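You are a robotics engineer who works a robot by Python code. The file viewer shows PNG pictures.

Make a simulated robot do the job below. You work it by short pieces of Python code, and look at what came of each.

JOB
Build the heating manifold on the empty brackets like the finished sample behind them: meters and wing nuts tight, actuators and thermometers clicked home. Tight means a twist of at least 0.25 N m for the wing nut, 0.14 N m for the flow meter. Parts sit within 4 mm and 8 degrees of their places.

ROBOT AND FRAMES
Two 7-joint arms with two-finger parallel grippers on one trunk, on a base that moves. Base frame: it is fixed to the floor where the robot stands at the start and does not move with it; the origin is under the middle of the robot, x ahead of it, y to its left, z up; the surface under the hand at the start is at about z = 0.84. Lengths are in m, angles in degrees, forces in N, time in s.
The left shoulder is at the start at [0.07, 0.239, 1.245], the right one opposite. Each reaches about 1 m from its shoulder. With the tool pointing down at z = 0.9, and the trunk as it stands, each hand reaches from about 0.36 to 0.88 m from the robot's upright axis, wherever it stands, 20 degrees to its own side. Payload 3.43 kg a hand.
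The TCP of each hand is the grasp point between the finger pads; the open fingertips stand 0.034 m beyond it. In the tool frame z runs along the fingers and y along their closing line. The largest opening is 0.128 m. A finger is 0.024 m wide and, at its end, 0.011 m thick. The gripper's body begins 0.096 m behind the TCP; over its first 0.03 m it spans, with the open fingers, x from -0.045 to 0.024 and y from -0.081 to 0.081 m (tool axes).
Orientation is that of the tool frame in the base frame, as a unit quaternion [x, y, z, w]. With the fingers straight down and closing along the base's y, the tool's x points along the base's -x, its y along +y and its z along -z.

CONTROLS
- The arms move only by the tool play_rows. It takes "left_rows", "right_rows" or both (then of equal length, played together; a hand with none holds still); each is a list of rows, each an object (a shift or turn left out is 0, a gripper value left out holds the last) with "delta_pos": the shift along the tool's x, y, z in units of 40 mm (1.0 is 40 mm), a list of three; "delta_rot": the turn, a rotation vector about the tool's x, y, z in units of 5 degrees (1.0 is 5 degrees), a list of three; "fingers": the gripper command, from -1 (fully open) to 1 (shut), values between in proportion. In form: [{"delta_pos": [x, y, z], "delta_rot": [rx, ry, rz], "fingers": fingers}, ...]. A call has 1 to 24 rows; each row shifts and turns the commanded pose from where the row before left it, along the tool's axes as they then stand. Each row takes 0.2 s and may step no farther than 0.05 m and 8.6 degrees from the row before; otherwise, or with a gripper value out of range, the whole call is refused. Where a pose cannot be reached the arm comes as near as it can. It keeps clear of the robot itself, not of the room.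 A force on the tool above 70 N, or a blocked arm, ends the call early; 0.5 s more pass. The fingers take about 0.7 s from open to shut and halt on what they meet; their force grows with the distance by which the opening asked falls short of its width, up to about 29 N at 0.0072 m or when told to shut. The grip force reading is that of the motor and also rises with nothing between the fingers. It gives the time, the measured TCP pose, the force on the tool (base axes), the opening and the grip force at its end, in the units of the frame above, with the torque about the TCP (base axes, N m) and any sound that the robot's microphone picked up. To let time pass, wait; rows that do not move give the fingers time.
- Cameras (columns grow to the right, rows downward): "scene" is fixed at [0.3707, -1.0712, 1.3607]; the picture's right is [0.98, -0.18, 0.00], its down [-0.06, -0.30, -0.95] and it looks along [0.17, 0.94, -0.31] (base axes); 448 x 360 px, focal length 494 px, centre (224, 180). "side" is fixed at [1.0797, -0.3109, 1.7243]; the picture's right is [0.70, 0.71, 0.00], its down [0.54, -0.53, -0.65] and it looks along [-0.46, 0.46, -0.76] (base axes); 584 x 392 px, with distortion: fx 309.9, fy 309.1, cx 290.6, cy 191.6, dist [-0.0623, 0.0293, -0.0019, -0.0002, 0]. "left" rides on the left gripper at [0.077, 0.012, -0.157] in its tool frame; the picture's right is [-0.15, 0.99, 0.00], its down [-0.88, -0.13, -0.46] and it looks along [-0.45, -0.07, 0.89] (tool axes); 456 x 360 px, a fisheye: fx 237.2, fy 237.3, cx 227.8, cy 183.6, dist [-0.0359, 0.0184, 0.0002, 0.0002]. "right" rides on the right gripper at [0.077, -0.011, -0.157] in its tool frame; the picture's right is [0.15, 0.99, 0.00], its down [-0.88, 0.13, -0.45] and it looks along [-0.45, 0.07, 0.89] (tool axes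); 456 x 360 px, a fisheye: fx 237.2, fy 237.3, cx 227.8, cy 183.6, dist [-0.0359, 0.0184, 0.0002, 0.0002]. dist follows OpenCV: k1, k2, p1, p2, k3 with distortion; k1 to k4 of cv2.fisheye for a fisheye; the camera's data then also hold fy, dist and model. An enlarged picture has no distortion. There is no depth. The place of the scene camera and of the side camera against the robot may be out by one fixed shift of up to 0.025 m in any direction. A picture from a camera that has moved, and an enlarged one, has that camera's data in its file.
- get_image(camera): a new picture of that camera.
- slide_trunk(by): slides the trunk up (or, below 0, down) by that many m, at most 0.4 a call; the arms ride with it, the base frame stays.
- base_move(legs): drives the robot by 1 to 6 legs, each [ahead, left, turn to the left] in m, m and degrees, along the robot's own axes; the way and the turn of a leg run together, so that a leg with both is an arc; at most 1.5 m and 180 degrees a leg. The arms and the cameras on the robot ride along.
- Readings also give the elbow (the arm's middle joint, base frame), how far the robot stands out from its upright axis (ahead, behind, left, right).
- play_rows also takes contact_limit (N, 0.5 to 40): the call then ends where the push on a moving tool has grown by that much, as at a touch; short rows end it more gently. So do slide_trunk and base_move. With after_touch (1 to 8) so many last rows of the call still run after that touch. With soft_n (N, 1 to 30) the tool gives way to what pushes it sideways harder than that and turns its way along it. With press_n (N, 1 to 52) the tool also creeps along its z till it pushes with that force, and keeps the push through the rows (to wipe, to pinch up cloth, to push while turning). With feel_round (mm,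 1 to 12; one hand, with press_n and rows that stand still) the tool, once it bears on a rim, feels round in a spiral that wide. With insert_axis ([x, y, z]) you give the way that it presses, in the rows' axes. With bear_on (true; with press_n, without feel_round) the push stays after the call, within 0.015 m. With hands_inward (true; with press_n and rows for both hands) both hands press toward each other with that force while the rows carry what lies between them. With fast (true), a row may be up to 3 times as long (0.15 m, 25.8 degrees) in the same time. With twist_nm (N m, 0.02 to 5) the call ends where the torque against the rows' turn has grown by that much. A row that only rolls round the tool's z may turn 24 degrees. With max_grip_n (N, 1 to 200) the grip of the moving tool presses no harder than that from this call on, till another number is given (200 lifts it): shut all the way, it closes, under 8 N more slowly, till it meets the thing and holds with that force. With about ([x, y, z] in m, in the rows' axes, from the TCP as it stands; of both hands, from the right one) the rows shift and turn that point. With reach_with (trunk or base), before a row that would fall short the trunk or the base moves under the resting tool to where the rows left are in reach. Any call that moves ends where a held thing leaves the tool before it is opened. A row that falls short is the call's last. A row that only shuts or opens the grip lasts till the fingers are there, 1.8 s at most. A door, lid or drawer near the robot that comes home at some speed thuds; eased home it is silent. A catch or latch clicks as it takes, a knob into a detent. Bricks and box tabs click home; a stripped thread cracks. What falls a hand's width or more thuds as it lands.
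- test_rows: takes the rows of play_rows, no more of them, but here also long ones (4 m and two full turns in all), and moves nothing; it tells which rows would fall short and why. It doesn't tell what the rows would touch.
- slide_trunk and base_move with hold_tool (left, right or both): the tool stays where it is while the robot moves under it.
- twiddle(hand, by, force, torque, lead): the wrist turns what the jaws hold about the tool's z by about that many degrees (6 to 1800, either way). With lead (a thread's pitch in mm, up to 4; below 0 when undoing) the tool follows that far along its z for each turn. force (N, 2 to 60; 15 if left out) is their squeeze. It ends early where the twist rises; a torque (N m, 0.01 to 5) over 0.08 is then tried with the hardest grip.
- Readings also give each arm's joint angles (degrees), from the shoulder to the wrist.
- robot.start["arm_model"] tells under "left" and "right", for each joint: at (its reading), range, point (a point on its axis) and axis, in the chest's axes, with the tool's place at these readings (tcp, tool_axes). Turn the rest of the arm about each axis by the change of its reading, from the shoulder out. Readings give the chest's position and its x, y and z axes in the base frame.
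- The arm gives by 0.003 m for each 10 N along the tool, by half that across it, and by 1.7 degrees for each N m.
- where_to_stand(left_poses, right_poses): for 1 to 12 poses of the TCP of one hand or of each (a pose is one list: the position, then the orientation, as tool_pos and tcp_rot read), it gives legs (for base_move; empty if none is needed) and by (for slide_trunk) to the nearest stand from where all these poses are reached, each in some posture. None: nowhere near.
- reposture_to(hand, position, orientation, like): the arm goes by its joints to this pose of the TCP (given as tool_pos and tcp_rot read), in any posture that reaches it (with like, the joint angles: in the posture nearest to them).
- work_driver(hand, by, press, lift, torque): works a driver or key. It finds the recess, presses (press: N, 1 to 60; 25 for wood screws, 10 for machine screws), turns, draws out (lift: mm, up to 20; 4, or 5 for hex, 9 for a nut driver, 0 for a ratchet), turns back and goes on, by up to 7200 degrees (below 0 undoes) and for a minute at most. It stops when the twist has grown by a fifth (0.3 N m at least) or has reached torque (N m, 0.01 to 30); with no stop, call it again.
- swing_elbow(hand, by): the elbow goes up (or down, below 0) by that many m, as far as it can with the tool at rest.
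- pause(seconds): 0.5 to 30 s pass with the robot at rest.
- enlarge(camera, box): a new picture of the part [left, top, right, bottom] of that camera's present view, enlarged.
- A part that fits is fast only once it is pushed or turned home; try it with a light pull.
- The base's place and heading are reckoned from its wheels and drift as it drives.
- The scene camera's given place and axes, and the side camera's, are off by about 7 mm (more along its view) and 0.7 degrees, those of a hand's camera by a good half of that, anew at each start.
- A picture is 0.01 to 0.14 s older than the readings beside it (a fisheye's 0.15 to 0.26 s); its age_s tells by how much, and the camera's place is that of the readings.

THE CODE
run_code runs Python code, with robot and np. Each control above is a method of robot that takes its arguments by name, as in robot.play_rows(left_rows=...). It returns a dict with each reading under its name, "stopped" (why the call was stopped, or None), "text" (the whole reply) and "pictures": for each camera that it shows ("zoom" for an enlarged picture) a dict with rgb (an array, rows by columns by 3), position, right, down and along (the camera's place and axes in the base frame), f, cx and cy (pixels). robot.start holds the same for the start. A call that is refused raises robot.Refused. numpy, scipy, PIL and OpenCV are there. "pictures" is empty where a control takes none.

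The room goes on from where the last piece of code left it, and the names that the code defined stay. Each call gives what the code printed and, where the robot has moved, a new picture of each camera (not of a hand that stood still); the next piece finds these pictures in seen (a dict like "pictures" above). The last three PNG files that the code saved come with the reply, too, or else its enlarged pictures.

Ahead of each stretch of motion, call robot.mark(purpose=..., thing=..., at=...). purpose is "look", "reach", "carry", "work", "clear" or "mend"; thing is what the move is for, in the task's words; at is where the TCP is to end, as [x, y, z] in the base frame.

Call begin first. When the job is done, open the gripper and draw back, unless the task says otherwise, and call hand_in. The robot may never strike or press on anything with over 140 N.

Request:
begin()

```text
The code runs in /workdir/runs/start0.
clock: 0.0
left_tool_pos: [0.4511, 0.3351, 1.1658]
left_tcp_rot: [-0.001, 1.0, 0.0, -0.001]
left_ft_force: [-0.3, 0.3, 0.0]
left_ft_torque: [0.02, -0.04, 0.02]
left_finger_gap: 0.1279
left_gripper_force: 0.0
left_joint angles: [-25.5, 127.9, 33.9, 125.0, 119.7, -73.3, 50.1]
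left_elbow: [0.2161, 0.5655, 1.4817]
right_tool_pos: [0.5129, -0.0942, 1.1637]
right_tcp_rot: [0.0, 1.0, 0.0, 0.0]
right_ft_force: [-0.6, -0.1, -0.5]
right_ft_torque: [-0.01, -0.01, 0.0]
right_finger_gap: 0.128
right_gripper_force: 0.1
right_joint angles: [115.6, 29.6, -97.8, 112.1, -67.7, 86.6, -99.7]
right_elbow: [0.4223, -0.4229, 1.4068]
trunk travel left (down, up): [-0.725, 0.215]
robot x, y, heading: [-0.0045, -0.0012, -0.1]
stands out: [0.559, 0.299, 0.654, 0.491]
chest position: [0.0033, 0.0017, 1.2451]
chest axes: [[1.0, 0.0, -0.0035], [0.0, 1.0, -0.0008], [0.0035, 0.0008, 1.0]]
at 0 s; pictures: scene, right, left, side
```

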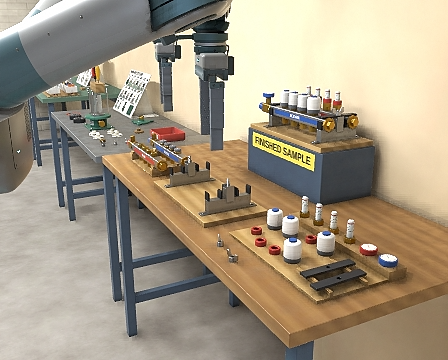

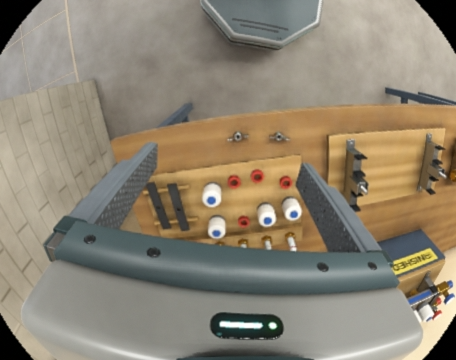

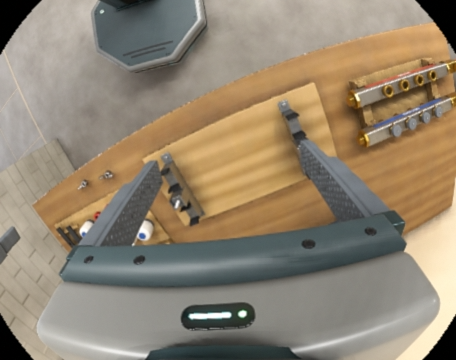

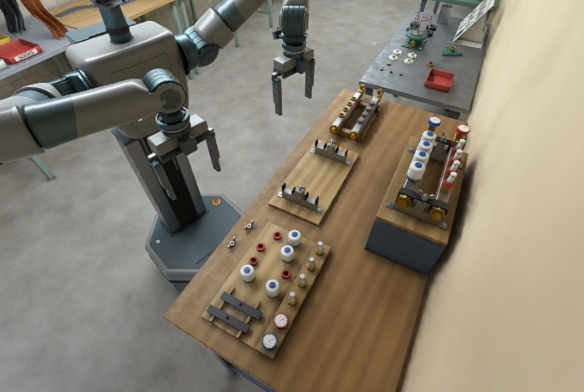

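```python
from PIL import Image
import cv2, json
print(robot.start.keys())
for k,v in robot.start['pictures'].items():
    print(k,{a:(b if a!='rgb' else b.shape) for a,b in v.items()})
def zoom(cam,box,name=None):
    r=robot.enlarge(camera=cam,box=box)
    p=r['pictures']['zoom']
    if name: Image.fromarray(p['rgb']).save(name+'.png')
    return p
z1=zoom('scene',[245,70,385,170],'a')
z2=zoom('side',[375,105,485,235],'b')
z3=zoom('scene',[220,180,420,310],'c')
print({a:(b if a!='rgb' else b.shape) for a,b in z1.items()})
```

```text
dict_keys(['stopped', 'text', 'clock', 'left_tool_pos', 'left_tcp_rot', 'left_ft_force', 'left_ft_torque', 'left_finger_gap', 'left_gripper_force', 'left_joint angles', 'left_elbow', 'right_tool_pos', 'right_tcp_rot', 'right_ft_force', 'right_ft_torque', 'right_finger_gap', 'right_gripper_force', 'right_joint angles', 'right_elbow', 'trunk travel left (down, up)', 'robot x, y, heading', 'stands out', 'chest position', 'chest axes', 'pictures', 'arm_model'])
scene {'position': array([ 0.3707, -1.0712,  1.3607]), 'right': array([ 0.9835, -0.1808,  0.    ]), 'down': array([-0.056 , -0.3048, -0.9508]), 'along': array([ 0.1719,  0.9351, -0.3099]), 'f': 494.5, 'cx': 224.0, 'cy': 180.0, 'age_s': 0.084, 'rgb': (360, 448, 3)}
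right {'position': array([ 0.4356, -0.1065,  1.319 ]), 'right': array([-0.1453,  0.9894, -0.0011]), 'down': array([0.8813, 0.1299, 0.4544]), 'along': array([ 0.4497,  0.0651, -0.8908]), 'f': 237.2, 'cx': 227.8, 'cy': 183.6, 'fy': 237.3, 'dist': array([-0.0359,  0.0184,  0.0002,  0.0002]), 'model': 'fisheye', 'age_s': 0.226, 'rgb': (360, 456, 3)}
left {'position': array([0.3723, 0.3462, 1.3232]), 'right': array([ 0.1463,  0.9892, -0.0011]), 'down': array([ 0.8812, -0.1299,  0.4546]), 'along': array([ 0.4495, -0.0675, -0.8907]), 'f': 237.2, 'cx': 227.8, 'cy': 183.6, 'fy': 237.3, 'dist': array([-0.0359,  0.0184,  0.0002,  0.0002]), 'model': 'fisheye', 'age_s': 0.17, 'rgb': (360, 456, 3)}
side {'position': array([ 1.0797, -0.3109,  1.7243]), 'right': array([0.7036, 0.7106, 0.    ]), 'down': array([ 0.54  , -0.5348, -0.6499]), 'along': array([-0.4618,  0.4573, -0.76  ]), 'f': 309.9, 'cx': 290.6, 'cy': 191.6, 'fy': 309.1, 'dist': array([-0.0623,  0.0293, -0.0019, -0.0002,  0.    ]), 'model': 'radial', 'age_s': 0.093, 'rgb': (392, 584, 3)}
{'position': array([ 0.3707, -1.0712,  1.3607]), 'right': array([ 0.9835, -0.1808,  0.    ]), 'down': array([-0.056 , -0.3048, -0.9508]), 'along': array([ 0.1719,  0.9351, -0.3099]), 'f': 1582.5, 'cx': -67.2, 'cy': 372.0, 'age_s': 0.084, 'rgb': (360, 448, 3)}
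at 0 s; pictures: a.png, b.png, c.png
```

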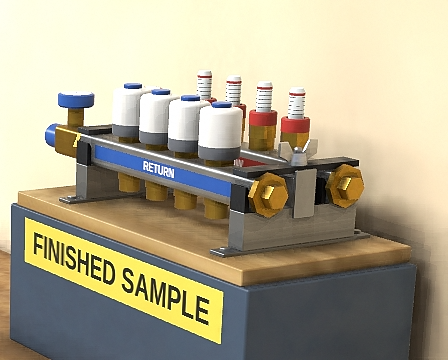

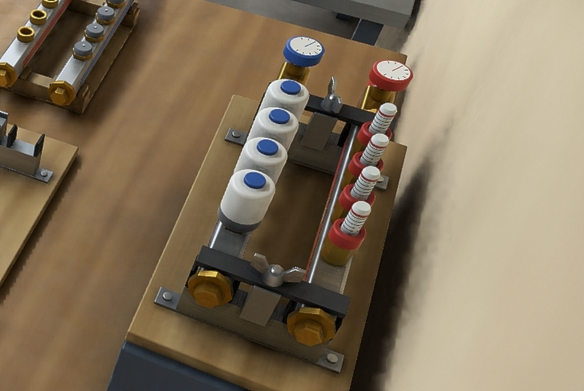

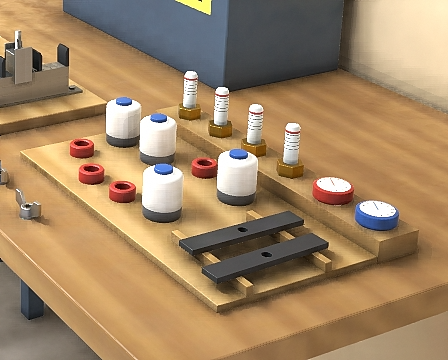

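```python
z4=zoom('side',[320,75,400,150],'a')
z5=zoom('side',[262,130,372,230],'b')
z6=zoom('scene',[120,125,270,235],'c')
```

```text
at 0 s; pictures: a.png, b.png, c.png
```

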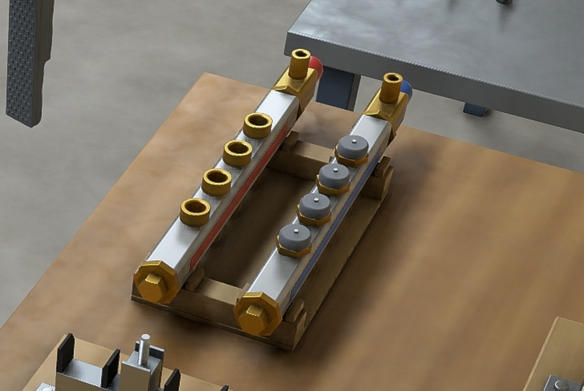

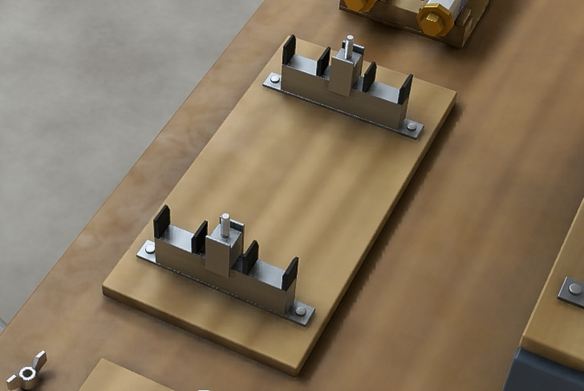

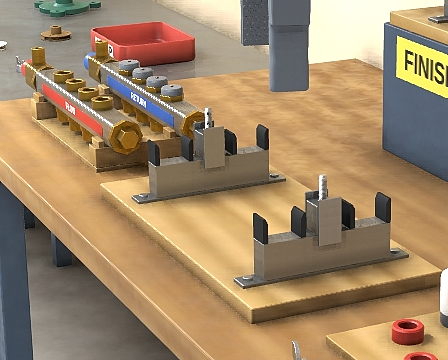

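```python
z7=zoom('side',[195,215,345,365],'a')
z8=zoom('left',[335,45,456,160],'b')
z9=zoom('right',[135,120,325,260],'c')
```

```text
at 0 s; pictures: a.png, b.png, c.png
```

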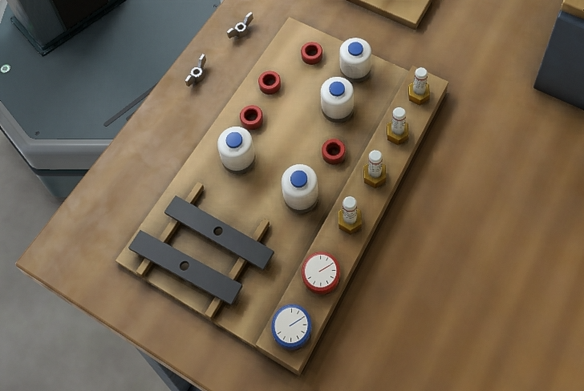

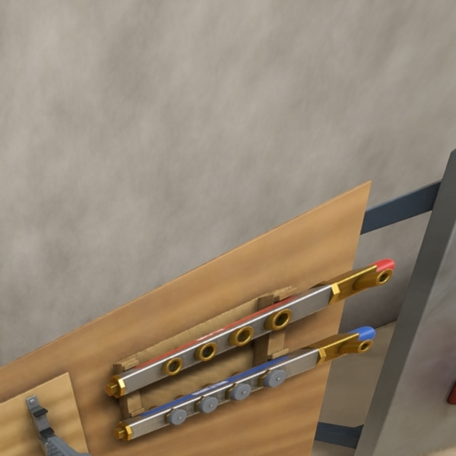

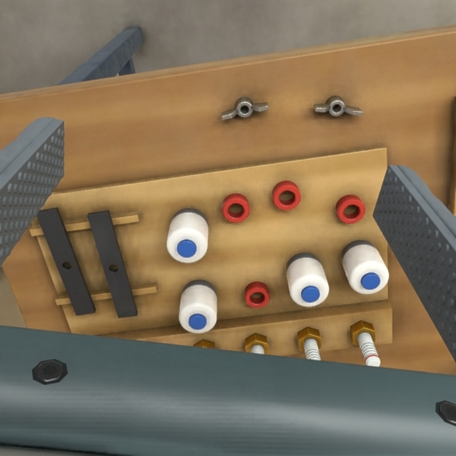

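```python
za=zoom('scene',[250,82,325,142],'a')
zb=zoom('scene',[295,82,370,142],'b')
zc=zoom('side',[385,165,483,231],'c')
```

```text
at 0 s; pictures: a.png, b.png, c.png
```

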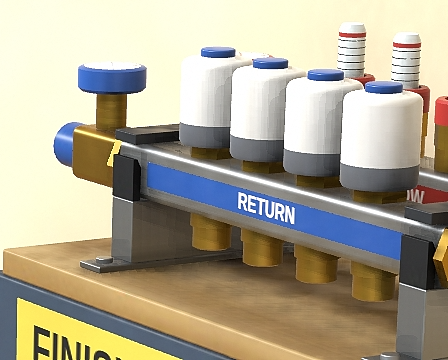

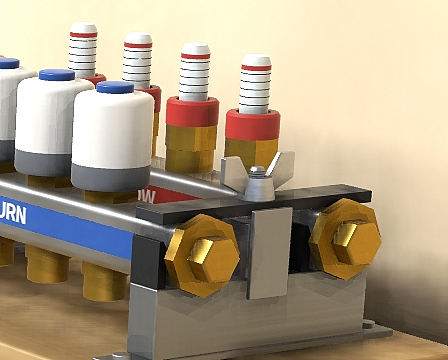

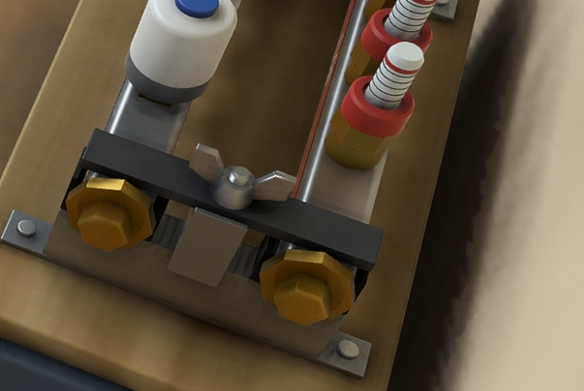

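```python
zd=zoom('side',[395,110,493,176],'a')
ze=zoom('scene',[290,188,365,248],'b')
zf=zoom('scene',[340,225,415,285],'c')
```

```text
at 0 s; pictures: a.png, b.png, c.png
```

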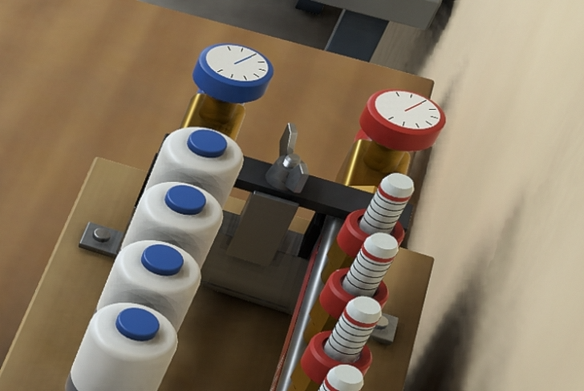

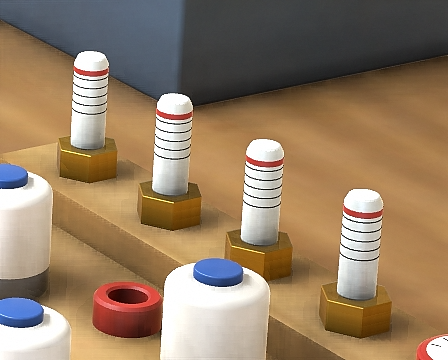

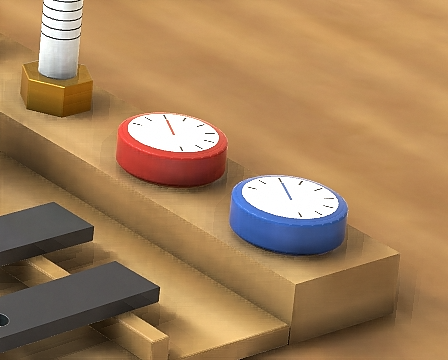

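```python
zg=zoom('scene',[122,130,197,190],'a')
zh=zoom('scene',[190,170,265,230],'b')
zi=zoom('scene',[205,215,280,275],'c')
```

```text
at 0 s; pictures: a.png, b.png, c.png
```

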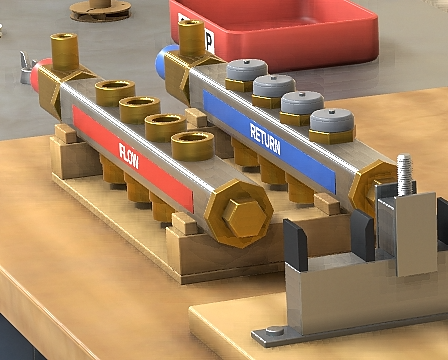

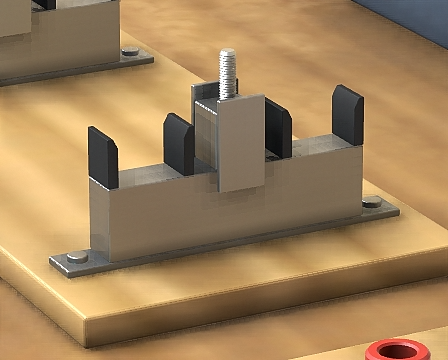

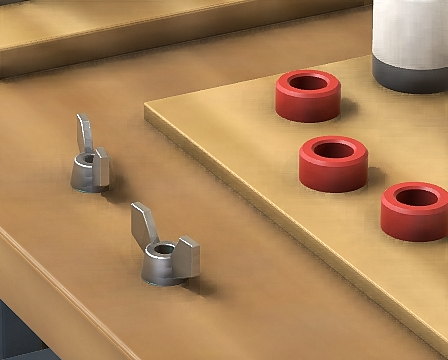

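```python
from scipy.spatial.transform import Rotation as Rot
from scipy.optimize import least_squares
from PIL import ImageDraw
np.set_printoptions(precision=4,suppress=True,linewidth=160)
def camR(c):
    M=np.array([c['right'],c['down'],c['along']],float)
    U,S,Vt=np.linalg.svd(M); return U@Vt
def proj(c,P):
    P=np.atleast_2d(np.array(P,float))
    X=(P-c['position'])@camR(c).T
    x=X[:,0]/X[:,2]; y=X[:,1]/X[:,2]
    m=c.get('model')
    if m=='fisheye':
        r=np.hypot(X[:,0],X[:,1])+1e-12; th=np.arctan2(r,X[:,2]); k=c['dist']
        td=th*(1+k[0]*th**2+k[1]*th**4+k[2]*th**6+k[3]*th**8)
        x=X[:,0]/r*td; y=X[:,1]/r*td
    elif m=='radial':
        k1,k2,p1,p2,k3=c['dist']; r2=x*x+y*y; s=1+k1*r2+k2*r2**2+k3*r2**3
        x,y=x*s+2*p1*x*y+p2*(r2+2*x*x), y*s+p1*(r2+2*y*y)+2*p2*x*y
    return np.stack([c['f']*x+c['cx'],c.get('fy',c['f'])*y+c['cy']],1).squeeze()
def ray(c,uv):
    x=(uv[0]-c['cx'])/c['f']; y=(uv[1]-c['cy'])/c.get('fy',c['f'])
    m=c.get('model')
    if m=='fisheye':
        td=np.hypot(x,y)+1e-12; th=td; k=c['dist']
        for _ in range(20): th=td/(1+k[0]*th**2+k[1]*th**4+k[2]*th**6+k[3]*th**8)
        d=np.array([x/td*np.sin(th),y/td*np.sin(th),np.cos(th)])
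    else:
        if m=='radial':
            k1,k2,p1,p2,k3=c['dist']; x0,y0=x,y
            for _ in range(20):
                r2=x*x+y*y; s=1+k1*r2+k2*r2**2+k3*r2**3
                x,y=(x0-(2*p1*x*y+p2*(r2+2*x*x)))/s,(y0-(p1*(r2+2*y*y)+2*p2*x*y))/s
        d=np.array([x,y,1.])
    d=camR(c).T@d; return d/np.linalg.norm(d)
def onz(c,uv,z):
    d=ray(c,uv); return c['position']+d*(z-c['position'][2])/d[2]
def tri(obs):
    A=np.zeros((3,3)); b=np.zeros(3)
    for c,uv in obs:
        d=ray(c,uv); M=np.eye(3)-np.outer(d,d); A+=M; b+=M@c['position']
    P=np.linalg.solve(A,b)
    return P,[round(float(np.linalg.norm(np.cross(ray(c,uv),P-c['position']))*1000),1) for c,uv in obs]
S0=robot.start['pictures']
for n,z in dict(z4=z4,z8=z8,z9=z9).items(): print(n,{a:(b if a!='rgb' else b.shape) for a,b in z.items()})
print('stud R',tri([(z5,(225,216)),(zh,(227,51))]))
print('stud L',tri([(z5,(350,38)),(zg,(404,157))]))
print('act',tri([(z7,(356,48)),(z3,(124,101)),(z9,(371,281))]))
print('act',tri([(z7,(337,88)),(z3,(158,118)),(z9,(310,293))]))
print('act',tri([(z7,(235,139)),(z3,(163,168)),(z9,(186,248))]))
print('act',tri([(z7,(299,179)),(z3,(238,154)),(z9,(198,321))]))
print('ring',tri([(z7,(311,51)),(zi,(308,81)),(z9,(351,210))]))
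print('flow pocket',tri([(z4,(301,54)),(zg,(63,36)),(z8,(385,277))]))
print('ret pocket',tri([(z4,(392,78)),(zg,(190,23)),(z8,(367,346))]))
print('flow s1',tri([(z4,(195,207)),(zg,(193,137)),(z8,(173,367))]))
print('flow s4',tri([(z4,(258,121)),(zg,(116,84)),(z8,(281,319))]))
```

```text
z4 {'position': array([ 1.0797, -0.3109,  1.7243]), 'right': array([0.7036, 0.7106, 0.    ]), 'down': array([ 0.54  , -0.5348, -0.6499]), 'along': array([-0.4618,  0.4573, -0.76  ]), 'f': 1584.3, 'cx': -67.0, 'cy': 604.9, 'age_s': 0.093, 'rgb': (391, 584, 3)}
z8 {'position': array([0.3723, 0.3462, 1.3232]), 'right': array([ 0.1463,  0.9892, -0.0011]), 'down': array([ 0.8812, -0.1299,  0.4546]), 'along': array([ 0.4495, -0.0675, -0.8907]), 'f': 224.0, 'cx': -24.5, 'cy': 480.1, 'age_s': 0.17, 'rgb': (456, 456, 3)}
z9 {'position': array([ 0.4356, -0.1065,  1.319 ]), 'right': array([-0.1453,  0.9894, -0.0011]), 'down': array([0.8813, 0.1299, 0.4544]), 'along': array([ 0.4497,  0.0651, -0.8908]), 'f': 512.9, 'cx': 221.8, 'cy': 211.3, 'age_s': 0.226, 'rgb': (456, 456, 3)}
stud R (array([0.6127, 0.1969, 0.9467]), [3.1, 3.1])
stud L (array([0.5361, 0.454 , 0.9457]), [4.4, 4.4])
act (array([0.7109, 0.0793, 0.8909]), [4.6, 6.2, 6.3])
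act (array([0.7345, 0.0226, 0.8904]), [4.3, 5.5, 5.7])
act (array([ 0.6994, -0.1079,  0.8913]), [3.7, 4.4, 4.9])
act (array([ 0.7866, -0.0865,  0.8902]), [5.0, 4.3, 5.8])
ring (array([0.6549, 0.0523, 0.8532]), [4.5, 6.5, 7.0])
flow pocket (array([0.3518, 0.9094, 0.9194]), [5.2, 11.0, 8.2])
ret pocket (array([0.4373, 0.9368, 0.9188]), [6.0, 11.5, 8.4])
flow s1 (array([0.426 , 0.6629, 0.907 ]), [5.8, 9.8, 6.7])
flow s4 (array([0.3831, 0.8055, 0.9083]), [5.1, 10.9, 8.0])
at 0 s; pictures: none, as the robot has not moved
```

```python
am=robot.start['arm_model']
for h in am:
    print(h)
    v=am[h]
    if isinstance(v,dict):
        for k in v: print('  ',k,v[k])
    else: print(v)
g1=zoom('side',[140,110,238,186],'a')
g2=zoom('side',[245,45,343,120],'b')
g3=zoom('scene',[140,35,260,155],'c')
```

```text
left
   at [-25.46, 127.93, 33.91, 125.04, 119.73, -73.3, 50.07]
   range [[-66.0, 170.0], [-23.0, 147.0], [-147.0, 147.0], [2.0, 144.0], [-164.0, 164.0], [-115.0, 115.0], [-172.0, 172.0]]
   point [[0.0656, 0.1622, 0.0007], [0.0656, 0.2384, 0.0008], [0.0993, 0.3397, 0.0723], [0.2086, 0.5649, 0.2407], [0.2998, 0.5005, 0.2258], [0.4411, 0.3327, 0.1608], [0.4415, 0.3327, 0.1058]]
   axis [[0.0, -1.0, -0.0008], [0.9044, 0.0004, -0.4267], [-0.2623, -0.7883, -0.5566], [0.2252, 0.5109, -0.8297], [-0.6176, 0.7334, 0.284], [-0.766, -0.6428, -0.0059], [-0.0068, -0.0011, 1.0]]
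   slides [False, False, False, False, False, False, False]
   tcp [0.4427, 0.3329, -0.0752]
   tool_axes [[-1.0, -0.0012, -0.0068], [-0.0012, 1.0, 0.0011], [0.0068, 0.0011, -1.0]]
right
   at [115.6, 29.57, -97.84, 112.09, -67.69, 86.55, -99.66]
   range [[-66.0, 170.0], [-23.0, 147.0], [-147.0, 147.0], [2.0, 144.0], [-164.0, 164.0], [-115.0, 115.0], [-172.0, 172.0]]
   point [[0.0656, -0.1643, 0.0005], [0.0656, -0.2405, 0.0004], [0.1663, -0.304, 0.049], [0.4174, -0.4239, 0.1653], [0.4654, -0.3223, 0.1716], [0.5039, -0.0971, 0.1583], [0.5042, -0.097, 0.1033]]
   axis [[0.0, -1.0, -0.0008], [0.4352, 0.0008, -0.9003], [0.7831, -0.4938, 0.3781], [-0.3705, 0.1179, 0.9213], [0.1684, 0.984, -0.0582], [-0.9857, 0.1684, -0.0059], [0.0062, 0.0009, -1.0]]
   slides [False, False, False, False, False, False, False]
   tcp [0.5054, -0.0968, -0.0777]
   tool_axes [[-1.0, 0.0005, -0.0062], [0.0005, 1.0, 0.0009], [0.0062, 0.0009, -1.0]]
at 0 s; pictures: a.png, b.png, c.png
```

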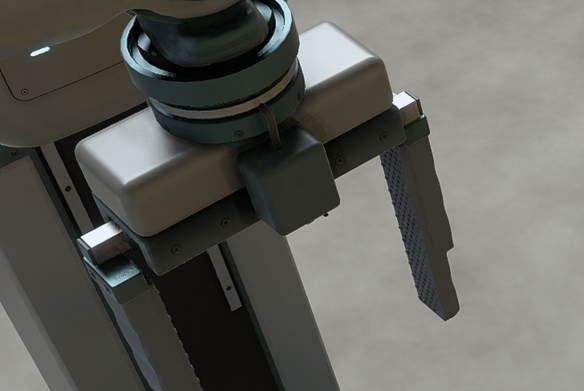

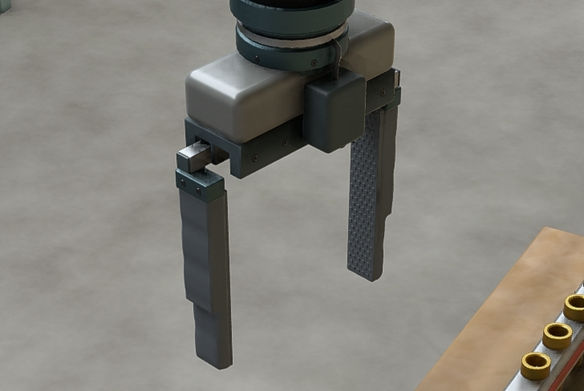

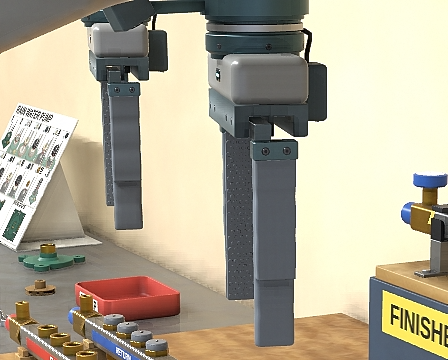

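```python
def getcam(cam):
    return robot.get_image(camera=cam)['pictures'][cam]
def zoomP(cam,P,k=6,c=None):
    c=c or getcam(cam)
    H,W=c['rgb'].shape[:2]
    u,v=proj(c,P); w=W/k; h=H/k
    if c.get('model')=='fisheye': h=w=min(W/k,H)
    l=int(round(np.clip(u-w/2,0,W-w))); t=int(round(np.clip(v-h/2,0,H-h)))
    return robot.enlarge(camera=cam,box=[l,t,int(l+w),int(t+h)])['pictures']['zoom']
def draw(z,pts=(),lines=(),s=2,grid=True,cfix=None,gamma=1.0):
    rgb=z['rgb']
    if gamma!=1: rgb=(255*(rgb/255.)**gamma).astype(np.uint8)
    im=Image.fromarray(rgb).resize((rgb.shape[1]*s,rgb.shape[0]*s),Image.BICUBIC)
    d=ImageDraw.Draw(im); c=cfix(z) if cfix else z
    if grid:
        for x in range(0,rgb.shape[1],50):
            d.line([((x+.5)*s,0),((x+.5)*s,8)],fill=(255,255,0)); d.text((x*s+3,8),str(x),fill=(255,255,0))
        for y in range(0,rgb.shape[0],50):
            d.line([(0,(y+.5)*s),(8,(y+.5)*s)],fill=(255,255,0)); d.text((9,y*s-4),str(y),fill=(255,255,0))
    for P in pts:
        u,v=(proj(c,P)+.5)*s
        d.line([(u-5,v),(u+5,v)],fill=(0,255,0)); d.line([(u,v-5),(u,v+5)],fill=(0,255,0))
    for L in lines:
        uv=(proj(c,L)+.5)*s; d.line([tuple(p) for p in uv],fill=(0,255,0))
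    return im
def sheet(ims,name,cols=2):
    w=max(i.width for i in ims); h=max(i.height for i in ims); rows=(len(ims)+cols-1)//cols
    S=Image.new('RGB',(w*min(cols,len(ims)),h*rows))
    for n,i in enumerate(ims): S.paste(i,((n%cols)*w,(n//cols)*h))
    S.save(name+'.png')
A1=zoomP('side',[0.6127,0.1969,0.90]); A2=zoomP('side',[0.5361,0.454,0.90]); A3=zoomP('scene',[0.5361,0.454,0.90])
A4=zoomP('left',[0.6127,0.1969,0.90],k=5); A5=zoomP('left',[0.5361,0.454,0.90],k=5); A6=zoomP('right',[0.6127,0.1969,0.90],k=5);A7=zoomP('right',[0.5361,0.454,0.90],k=6)
Image.fromarray(A1['rgb']).save('a.png');Image.fromarray(A2['rgb']).save('b.png');Image.fromarray(A3['rgb']).save('c.png')
```

```text
at 0 s; pictures: a.png, b.png, c.png
```

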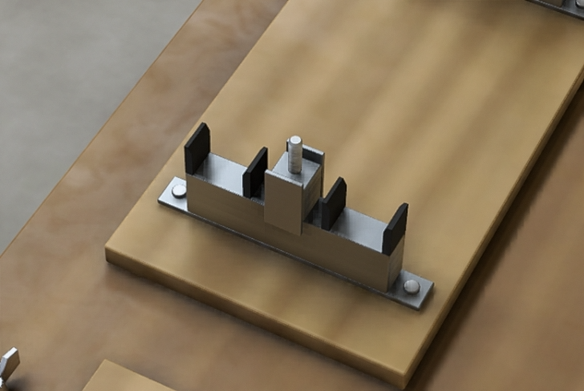

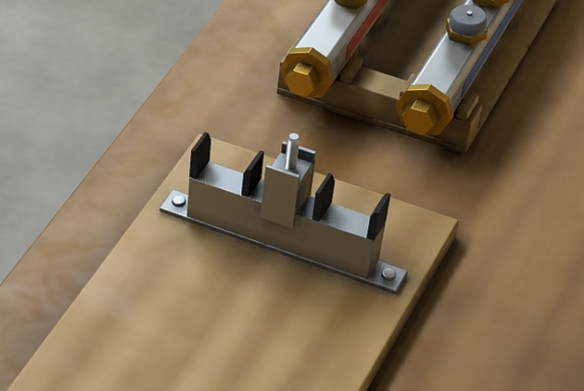

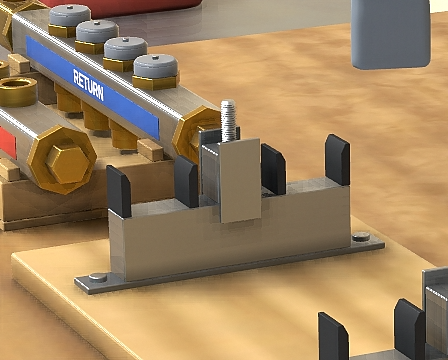

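```python
Image.fromarray(A4['rgb']).save('a.png');Image.fromarray(A5['rgb']).save('b.png');Image.fromarray(A6['rgb']).save('c.png')
```

```text
at 0 s; pictures: a.png, b.png, c.png
```

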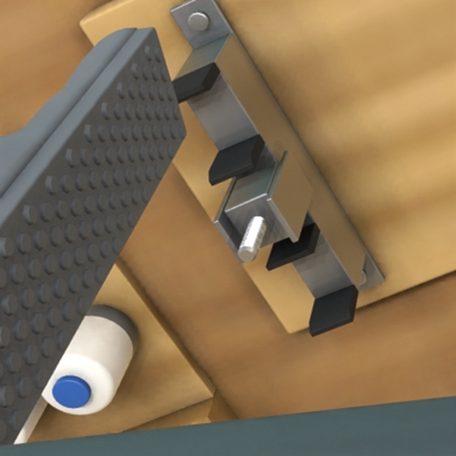

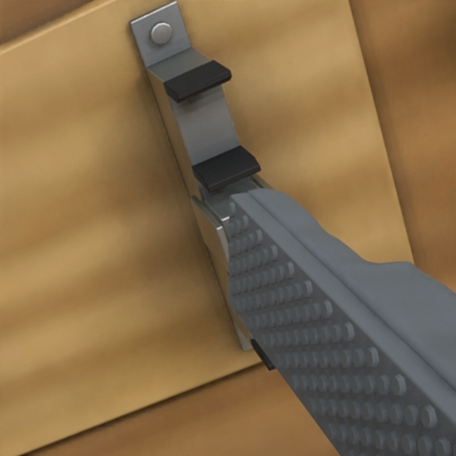

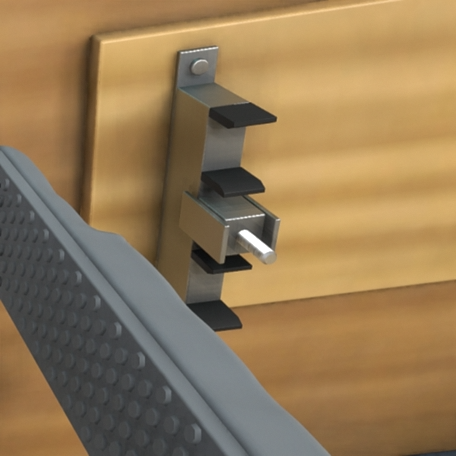

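```python
B1=zoomP('side',[0.40,0.74,0.90]); B2=zoomP('left',[0.43,0.72,0.90],k=6); B3=zoomP('left',[0.39,0.88,0.90],k=8)
B4=zoomP('side',[0.40,0.86,0.90])
sheet([draw(A7,s=1,grid=False)],'a');Image.fromarray(B2['rgb']).save('b.png');Image.fromarray(B3['rgb']).save('c.png')
def blobs(z,kind,amin=30):
    rgb=z['rgb'].astype(float); R,G,B=rgb[...,0],rgb[...,1],rgb[...,2]
    if kind=='blue': m=(B>R*1.5+10)&(B>G*1.2)
    elif kind=='red': m=(R>G*2.0+5)&(R>B*2.0+5)&(G<B*1.6+10)
    n,lab,st,ce=cv2.connectedComponentsWithStats(m.astype(np.uint8))
    return [(ce[i].round(1).tolist(),int(st[i,4]),st[i,:4].tolist()) for i in range(1,n) if st[i,4]>amin]
for n,z in dict(z7=z7,z3=z3,z9=z9,A4=A4).items(): print(n,blobs(z,'blue'))
```

```text
z7 [([355.2, 48.3], 150, [349, 42, 14, 13]), ([336.7, 88.4], 169, [330, 82, 15, 14]), ([233.9, 139.9], 184, [227, 133, 15, 15]), ([298.5, 178.5], 210, [291, 171, 16, 16]), ([291.8, 329.3], 339, [272, 305, 39, 43])]
z3 [([123.5, 101.4], 104, [116, 98, 16, 8]), ([158.4, 117.9], 114, [151, 114, 16, 9]), ([238.2, 153.9], 144, [230, 149, 18, 10]), ([163.1, 168.5], 176, [154, 163, 19, 12]), ([374.8, 220.3], 545, [356, 204, 42, 26])]
z9 [([186.2, 248.1], 253, [177, 240, 19, 17]), ([370.2, 280.7], 230, [361, 273, 19, 16]), ([310.0, 293.6], 218, [302, 286, 17, 16]), ([197.1, 321.2], 203, [189, 314, 17, 15])]
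A4 [([71.2, 391.4], 933, [53, 376, 37, 32])]
at 0 s; pictures: a.png, b.png, c.png
```

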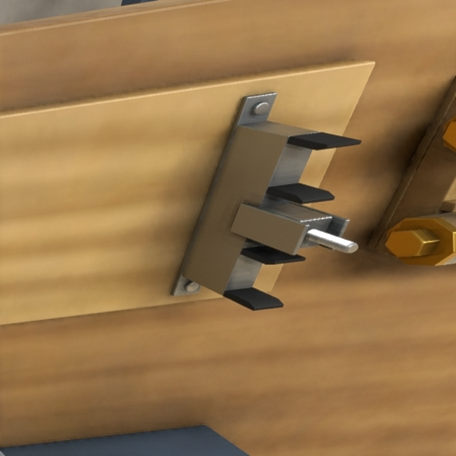

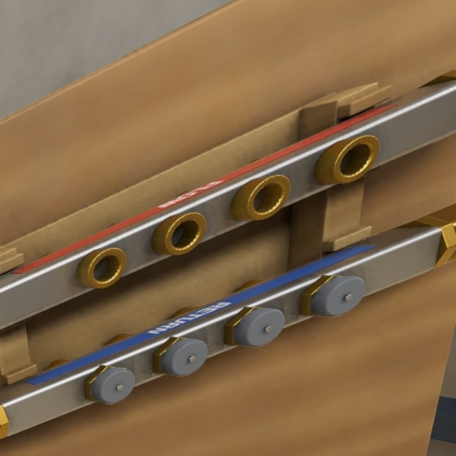

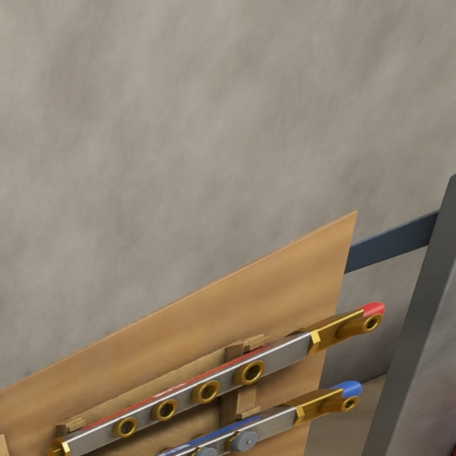

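```python
Image.fromarray(B1['rgb']).save('a.png');Image.fromarray(B4['rgb']).save('b.png')
B5=zoomP('scene',[0.38,0.88,0.90],k=8);Image.fromarray(B5['rgb']).save('c.png')
```

```text
at 0 s; pictures: a.png, b.png, c.png
```

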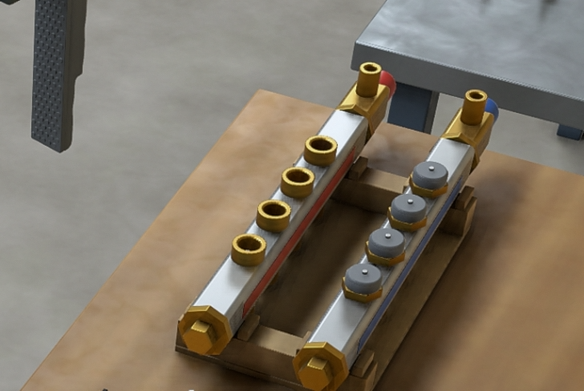

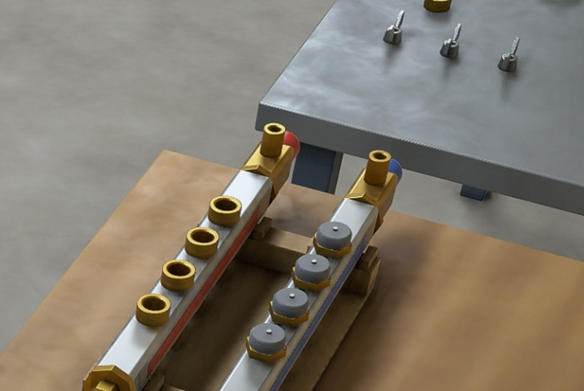

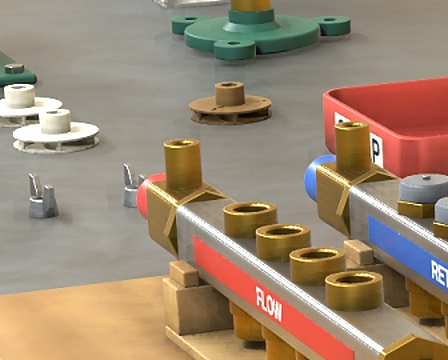

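```python
OBS=[]   # (camdict, camname, epoch, pointname or fixed xyz, uv, sigma_px)
def addobs(z,cam,ep,d,sig=1.5):
    c={k:v for k,v in z.items() if k!='rgb'}
    for n,uv in d.items(): OBS.append((c,cam,ep,n,np.array(uv,float),sig))
def toolpt(st,h,p): return np.array(st[h+'_tool_pos'])+Rot.from_quat(st[h+'_tcp_rot']).apply(p)
def addfixed(z,cam,ep,P,uv,sig=2.5):
    c={k:v for k,v in z.items() if k!='rgb'}
    OBS.append((c,cam,ep,np.array(P,float),np.array(uv,float),sig))
addobs(A1,'side',0,dict(studR=(296,140),sRf=(179,189),sRb=(412,286)))
addobs(A2,'side',0,dict(studL=(294,137),sLf=(179,200),sLb=(389,273)))
addobs(A3,'scene',0,dict(studL=(228,102),sLf=(97,275),sLb=(361,235)))
addobs(zh,'scene',0,dict(studR=(227,50),sRf=(77,257),sRb=(372,199)))
addobs(A4,'left',0,dict(studR=(246,254),sRf=(198,22),a1=(71.2,391.4)))
addobs(A5,'left',0,dict(sLf=(161,33)))
addobs(A6,'right',0,dict(studR=(269,257),sRf=(201,67)))
addobs(A7,'right',0,dict(studL=(353,247),sLf=(262,108),sLb=(193,288)))
addobs(z7,'side',0,dict(a1=(355.2,48.3),a2=(336.7,88.4),a3=(233.9,139.9),a4=(298.5,178.5)),0.7)
addobs(z3,'scene',0,dict(a1=(123.5,101.4),a2=(158.4,117.9),a4=(238.2,153.9),a3=(163.1,168.5)),0.7)
addobs(z9,'right',0,dict(a3=(186.2,248.1),a1=(370.2,280.7),a2=(310,293.6),a4=(197.1,321.2)),0.7)
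addobs(B1,'side',0,dict(f1=(248,245),f2=(273,210),f3=(297,177),f4=(320,146),fp=(369,68),rp=(476,96),v1=(364,272),v2=(388,236),v3=(409,203),v4=(431,171)))
addobs(B2,'left',0,dict(f1=(106,269),f2=(184,235),f3=(268,197),f4=(355,159),v1=(119,387),v2=(190,359),v3=(268,329),v4=(348,298)))
addobs(B3,'left',0,dict(fp=(372,323),rp=(350,404)))
addobs(B5,'scene',0,dict(fp=(181,143),rp=(351,125),f4=(250,208),f3=(283,230),f2=(317,253),f1=(354,277),v4=(425,176)),2)
addobs(zg,'scene',0,dict(v4=(247,61),v3=(275,77),v2=(304,94),v1=(334,111)))
st0=robot.start
g=0.064
addfixed(A4,'left',0,toolpt(st0,'left',[.012,-g,.034]),(154,28),4); addfixed(A4,'left',0,toolpt(st0,'left',[-.012,-g,.034]),(186,135),4)
addfixed(A5,'left',0,toolpt(st0,'left',[.012,g,.034]),(229,195),4); addfixed(A5,'left',0,toolpt(st0,'left',[-.012,g,.034]),(230,305),4)
addfixed(z9,'right',0,toolpt(st0,'right',[.012,-g,.034]),(64,122),2); addfixed(z9,'right',0,toolpt(st0,'right',[-.012,-g,.034]),(64,185),2)
addfixed(z9,'right',0,toolpt(st0,'right',[.012,g,.034]),(393,166),2); addfixed(z9,'right',0,toolpt(st0,'right',[-.012,g,.034]),(373,215),2)
for o in OBS[-8:]: print(o[1],o[4],proj(o[0],o[3]))
def finger_lines(st,h):
    gp=st[h+'_finger_gap']/2; L=[]
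    for s in(-1,1):
        L.append([toolpt(st,h,p) for p in [(.012,s*gp,.034),(-.012,s*gp,.034),(-.012,s*(gp+.011),.034),(.012,s*(gp+.011),.034),(.012,s*gp,.034)]])
    return L
F1=zoomP('side',toolpt(st0,'left',[0,0,.02]));F2=zoomP('side',toolpt(st0,'right',[0,0,.02]));F3=zoomP('scene',toolpt(st0,'right',[0,0,.02])+[-.02,0,0])
draw(F1,lines=finger_lines(st0,'left'),gamma=.7).save('a.png');draw(F2,lines=finger_lines(st0,'right'),gamma=.7).save('b.png');draw(F3,lines=finger_lines(st0,'right')+finger_lines(st0,'left'),gamma=.7).save('c.png')
```

```text
left [154.  28.] [150.6968  41.677 ]
left [186. 135.] [185.1435 151.1785]
left [229. 195.] [224.3685 204.9643]
left [230. 305.] [225.0226 317.0205]
right [ 64. 122.] [ 62.5351 118.5793]
right [ 64. 185.] [ 62.1963 176.2598]
right [393. 166.] [389.1073 164.4071]
right [373. 215.] [372.2922 217.5259]
at 0 s; pictures: a.png, b.png, c.png
```

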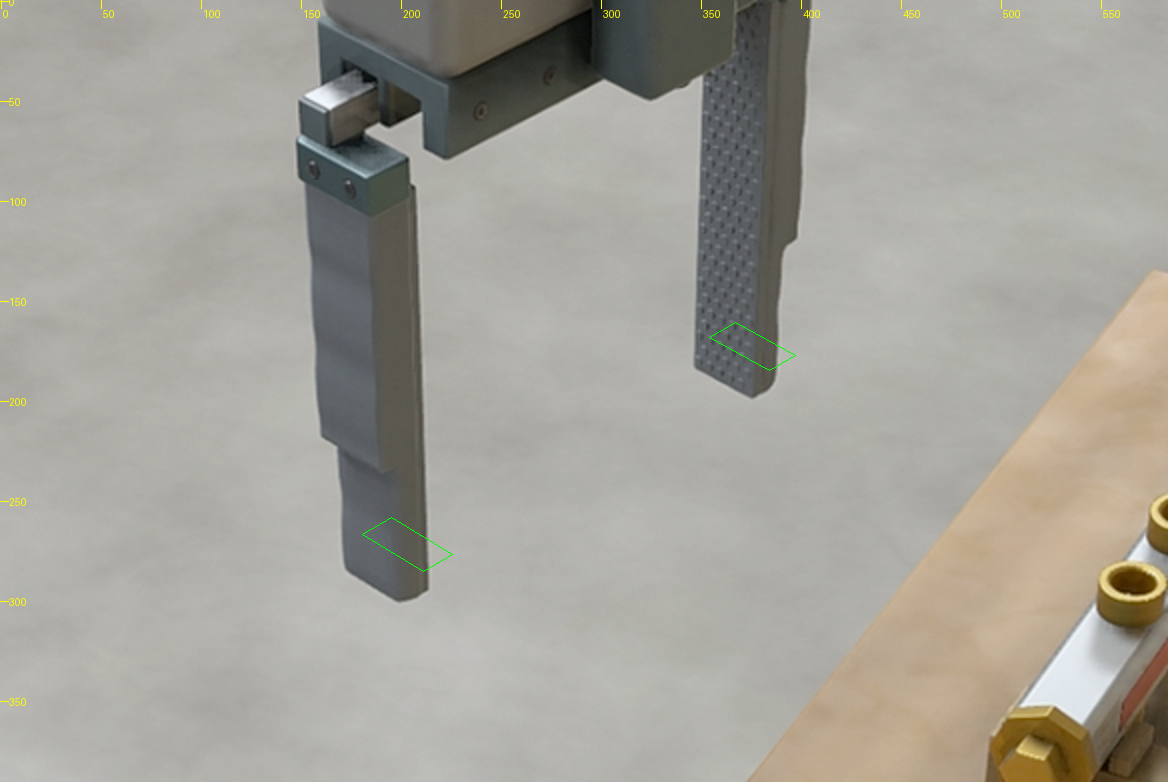

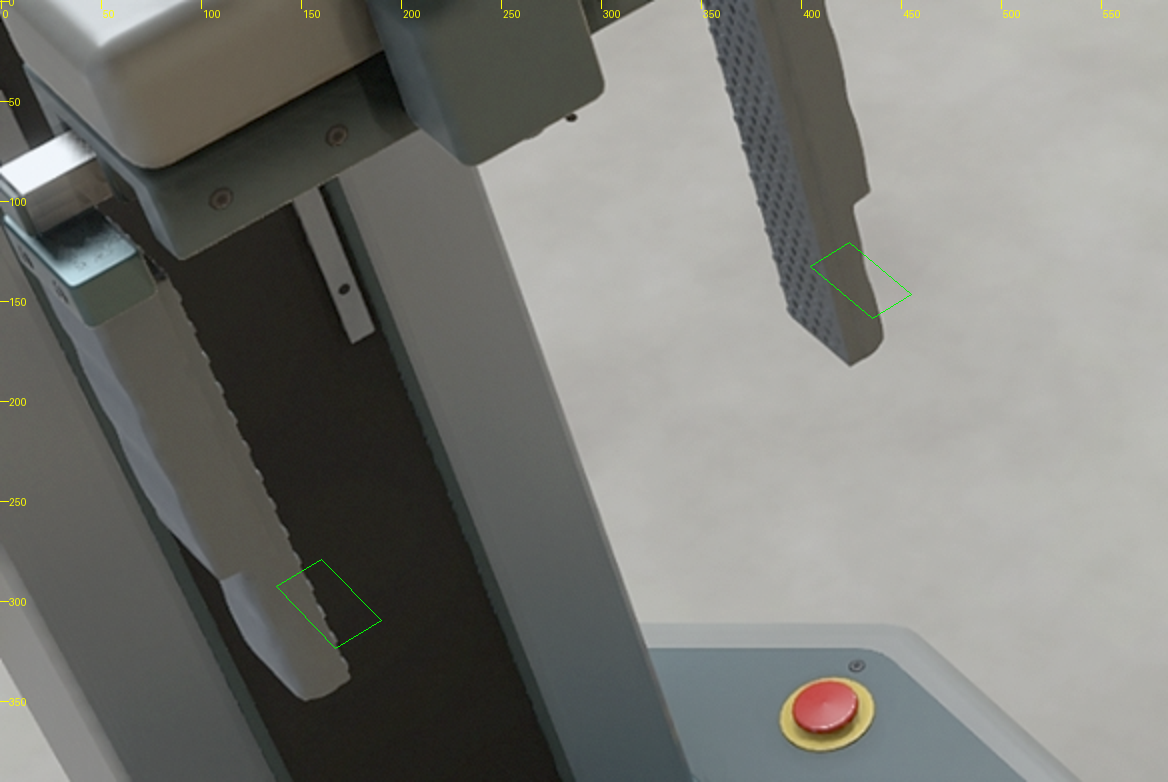

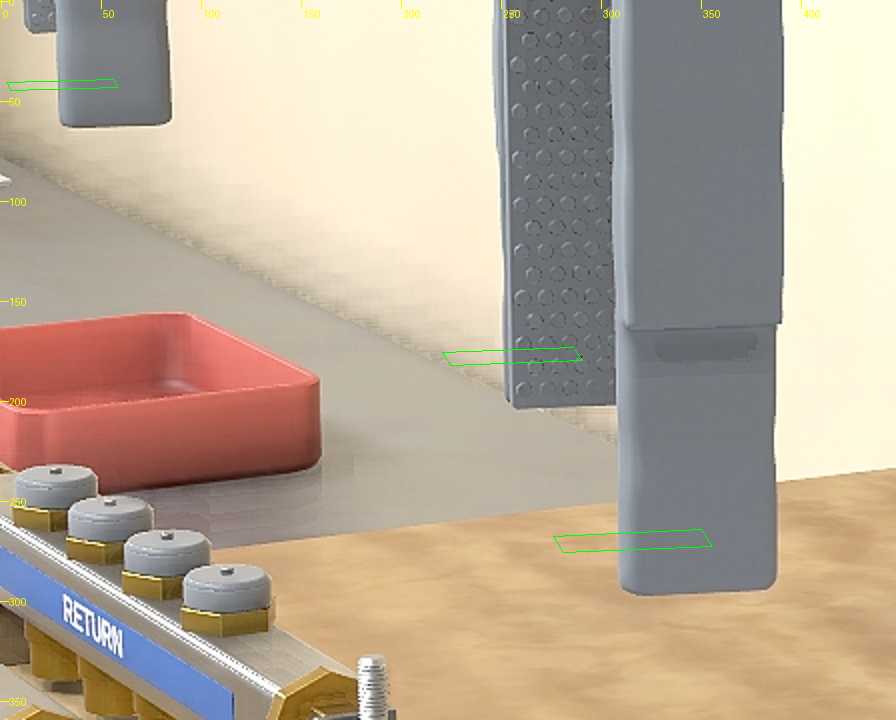

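```python
addfixed(F1,'side',0,toolpt(st0,'left',[.012,g,.034]),(347,183),2); addfixed(F1,'side',0,toolpt(st0,'left',[-.012,g,.034]),(376,199),2)
addfixed(F1,'side',0,toolpt(st0,'left',[-.012,-g,.034]),(214,295),2); addfixed(F1,'side',0,toolpt(st0,'left',[.012,-g-.011,.034]),(171,284),2)
addfixed(F2,'side',0,toolpt(st0,'right',[.012,g,.034]),(393,156),2); addfixed(F2,'side',0,toolpt(st0,'right',[-.012,g,.034]),(424,183),2)
addfixed(F2,'side',0,toolpt(st0,'right',[-.012,-g,.034]),(175,339),2)
addfixed(F3,'scene',0,toolpt(st0,'right',[0,-g-.011,.034]),(351,296),2); addfixed(F3,'scene',0,toolpt(st0,'left',[0,-g-.011,.034]),(58,62),2)
addfixed(F3,'scene',0,toolpt(st0,'right',[.012,g,.034]),(255,204),2)
CAMS=['scene','side','left','right']
CAL={c:np.zeros(6) for c in CAMS}   # shift, rotvec in the camera's own axes
EPO={0:np.zeros(3)}   # for fixed cameras / points: planar drift per epoch
REF=[0]
def fixcam(c,cam,ep=None,cal=None,epo=None):
    cal=cal or CAL; epo=epo or EPO
    R=camR(c); d=cal[cam]
    pos=c['position']+R.T@d[:3]; R2=(R.T@Rot.from_rotvec(d[3:]).as_matrix()).T
    if ep is not None:
        # world = frame of the reference epoch; riding cameras of other epochs are mapped by the drift; fixed cameras by the drift of epoch 0
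        e=epo[ep] if cam in('left','right') else epo[0]
        Rz=Rot.from_euler('z',e[2]).as_matrix(); pos=Rz@pos+[e[0],e[1],0]; R2=R2@Rz.T
    o=dict(c); o['position']=pos; o['right'],o['down'],o['along']=R2; return o
PTS={}
def solveBA(verbose=True,extra=None):
    names=sorted({o[3] for o in OBS if isinstance(o[3],str)})
    for n in names:
        if n not in PTS: PTS[n]=tri([(fixcam(o[0],o[1],o[2]),o[4]) for o in OBS if isinstance(o[3],str) and o[3]==n])[0]
    eps=[e for e in EPO if e!=REF[0]]
    x0=np.concatenate([CAL[c] for c in CAMS]+[EPO[e] for e in eps]+[PTS[n] for n in names])
    groups={}
    for o in OBS: groups.setdefault(id(o[0]),[]).append(o)
    def un(x):
        cal={c:x[6*i:6*i+6] for i,c in enumerate(CAMS)}; k=24
        epo={REF[0]:np.zeros(3)}
        for e in eps: epo[e]=x[k:k+3]; k+=3
        return cal,epo,{n:x[k+3*i:k+3*i+3] for i,n in enumerate(names)}
    def res(x,det=False):
        cal,epo,pts=un(x); r=[]; D=[]
        for gq in groups.values():
            c=fixcam(gq[0][0],gq[0][1],gq[0][2],cal,epo); PP=[]
            for o in gq:
                if isinstance(o[3],str): PP.append(pts[o[3]])
                else:
                    e=epo[o[2]]; PP.append(Rot.from_euler('z',e[2]).apply(o[3])+[e[0],e[1],0])
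            uv=np.atleast_2d(proj(c,PP))
            for o,q in zip(gq,uv): r.append((q-o[4])/o[5]); D.append((o[1],o[2],o[3] if isinstance(o[3],str) else 'tool',(q-o[4]).round(1)))
        if det: return D
        for c in CAMS:
            s=(0.015,0.012) if c in('scene','side') else (0.003,0.006)
            r.append(cal[c][:3]/s[0]); r.append(cal[c][3:]/s[1])
        for e in eps: r.append(epo[e]/[.02,.02,.03])
        if extra: r+=extra(pts)
        return np.concatenate(r)
    sol=least_squares(res,x0,x_scale=0.001,loss='soft_l1',f_scale=2)
    cal,epo,pts=un(sol.x); CAL.update(cal); EPO.update(epo); PTS.update(pts)
    if verbose:
        for c in CAMS: print(c,CAL[c][:3]*1000,np.degrees(CAL[c][3:]))
        print(EPO,'rms',np.sqrt(np.mean(sol.fun**2)))
        print([d for d in res(sol.x,True) if np.abs(d[3]).max()>2.5])
    return sol
solveBA()
for n,p in PTS.items(): print(n,p)
```

```text
scene [-5.9405 -4.7805  2.3479] [ 0.1344 -0.2849  0.2106]
side [ 6.1924 -9.5701  5.4469] [ 0.0413 -0.1543  0.3738]
left [-0.395   2.3874 -0.4783] [-0.0497 -0.0675 -0.2509]
right [-1.3632 -1.5086 -0.6205] [-0.193   0.2043  0.3138]
{0: array([0., 0., 0.])} rms 0.48100539849480434
[('left', 0, 'tool', array([3.1, 2.1])), ('right', 0, 'tool', array([-0.1, -5.8])), ('right', 0, 'tool', array([-3.2, -0.3])), ('right', 0, 'tool', array([0.2, 3.5]))]
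a1 [0.7042 0.082  0.8978]
a2 [0.7281 0.0259 0.898 ]
a3 [ 0.6922 -0.1035  0.8984]
a4 [ 0.7787 -0.0826  0.898 ]
f1 [0.4216 0.663  0.9149]
f2 [0.4073 0.7105 0.9149]
f3 [0.3926 0.759  0.9144]
f4 [0.3785 0.8065 0.9142]
fp [0.347  0.9105 0.9245]
rp [0.4329 0.938  0.9238]
sLb [0.6021 0.4906 0.8626]
sLf [0.4526 0.445  0.863 ]
sRb [0.6795 0.232  0.8628]
sRf [0.5301 0.1873 0.8622]
studL [0.527  0.4686 0.9486]
studR [0.6044 0.2094 0.9491]
v1 [0.5077 0.6899 0.9196]
v2 [0.4936 0.7374 0.9195]
v3 [0.479  0.7854 0.9195]
v4 [0.4645 0.8332 0.9195]
at 0 s; pictures: none, as the robot has not moved
```

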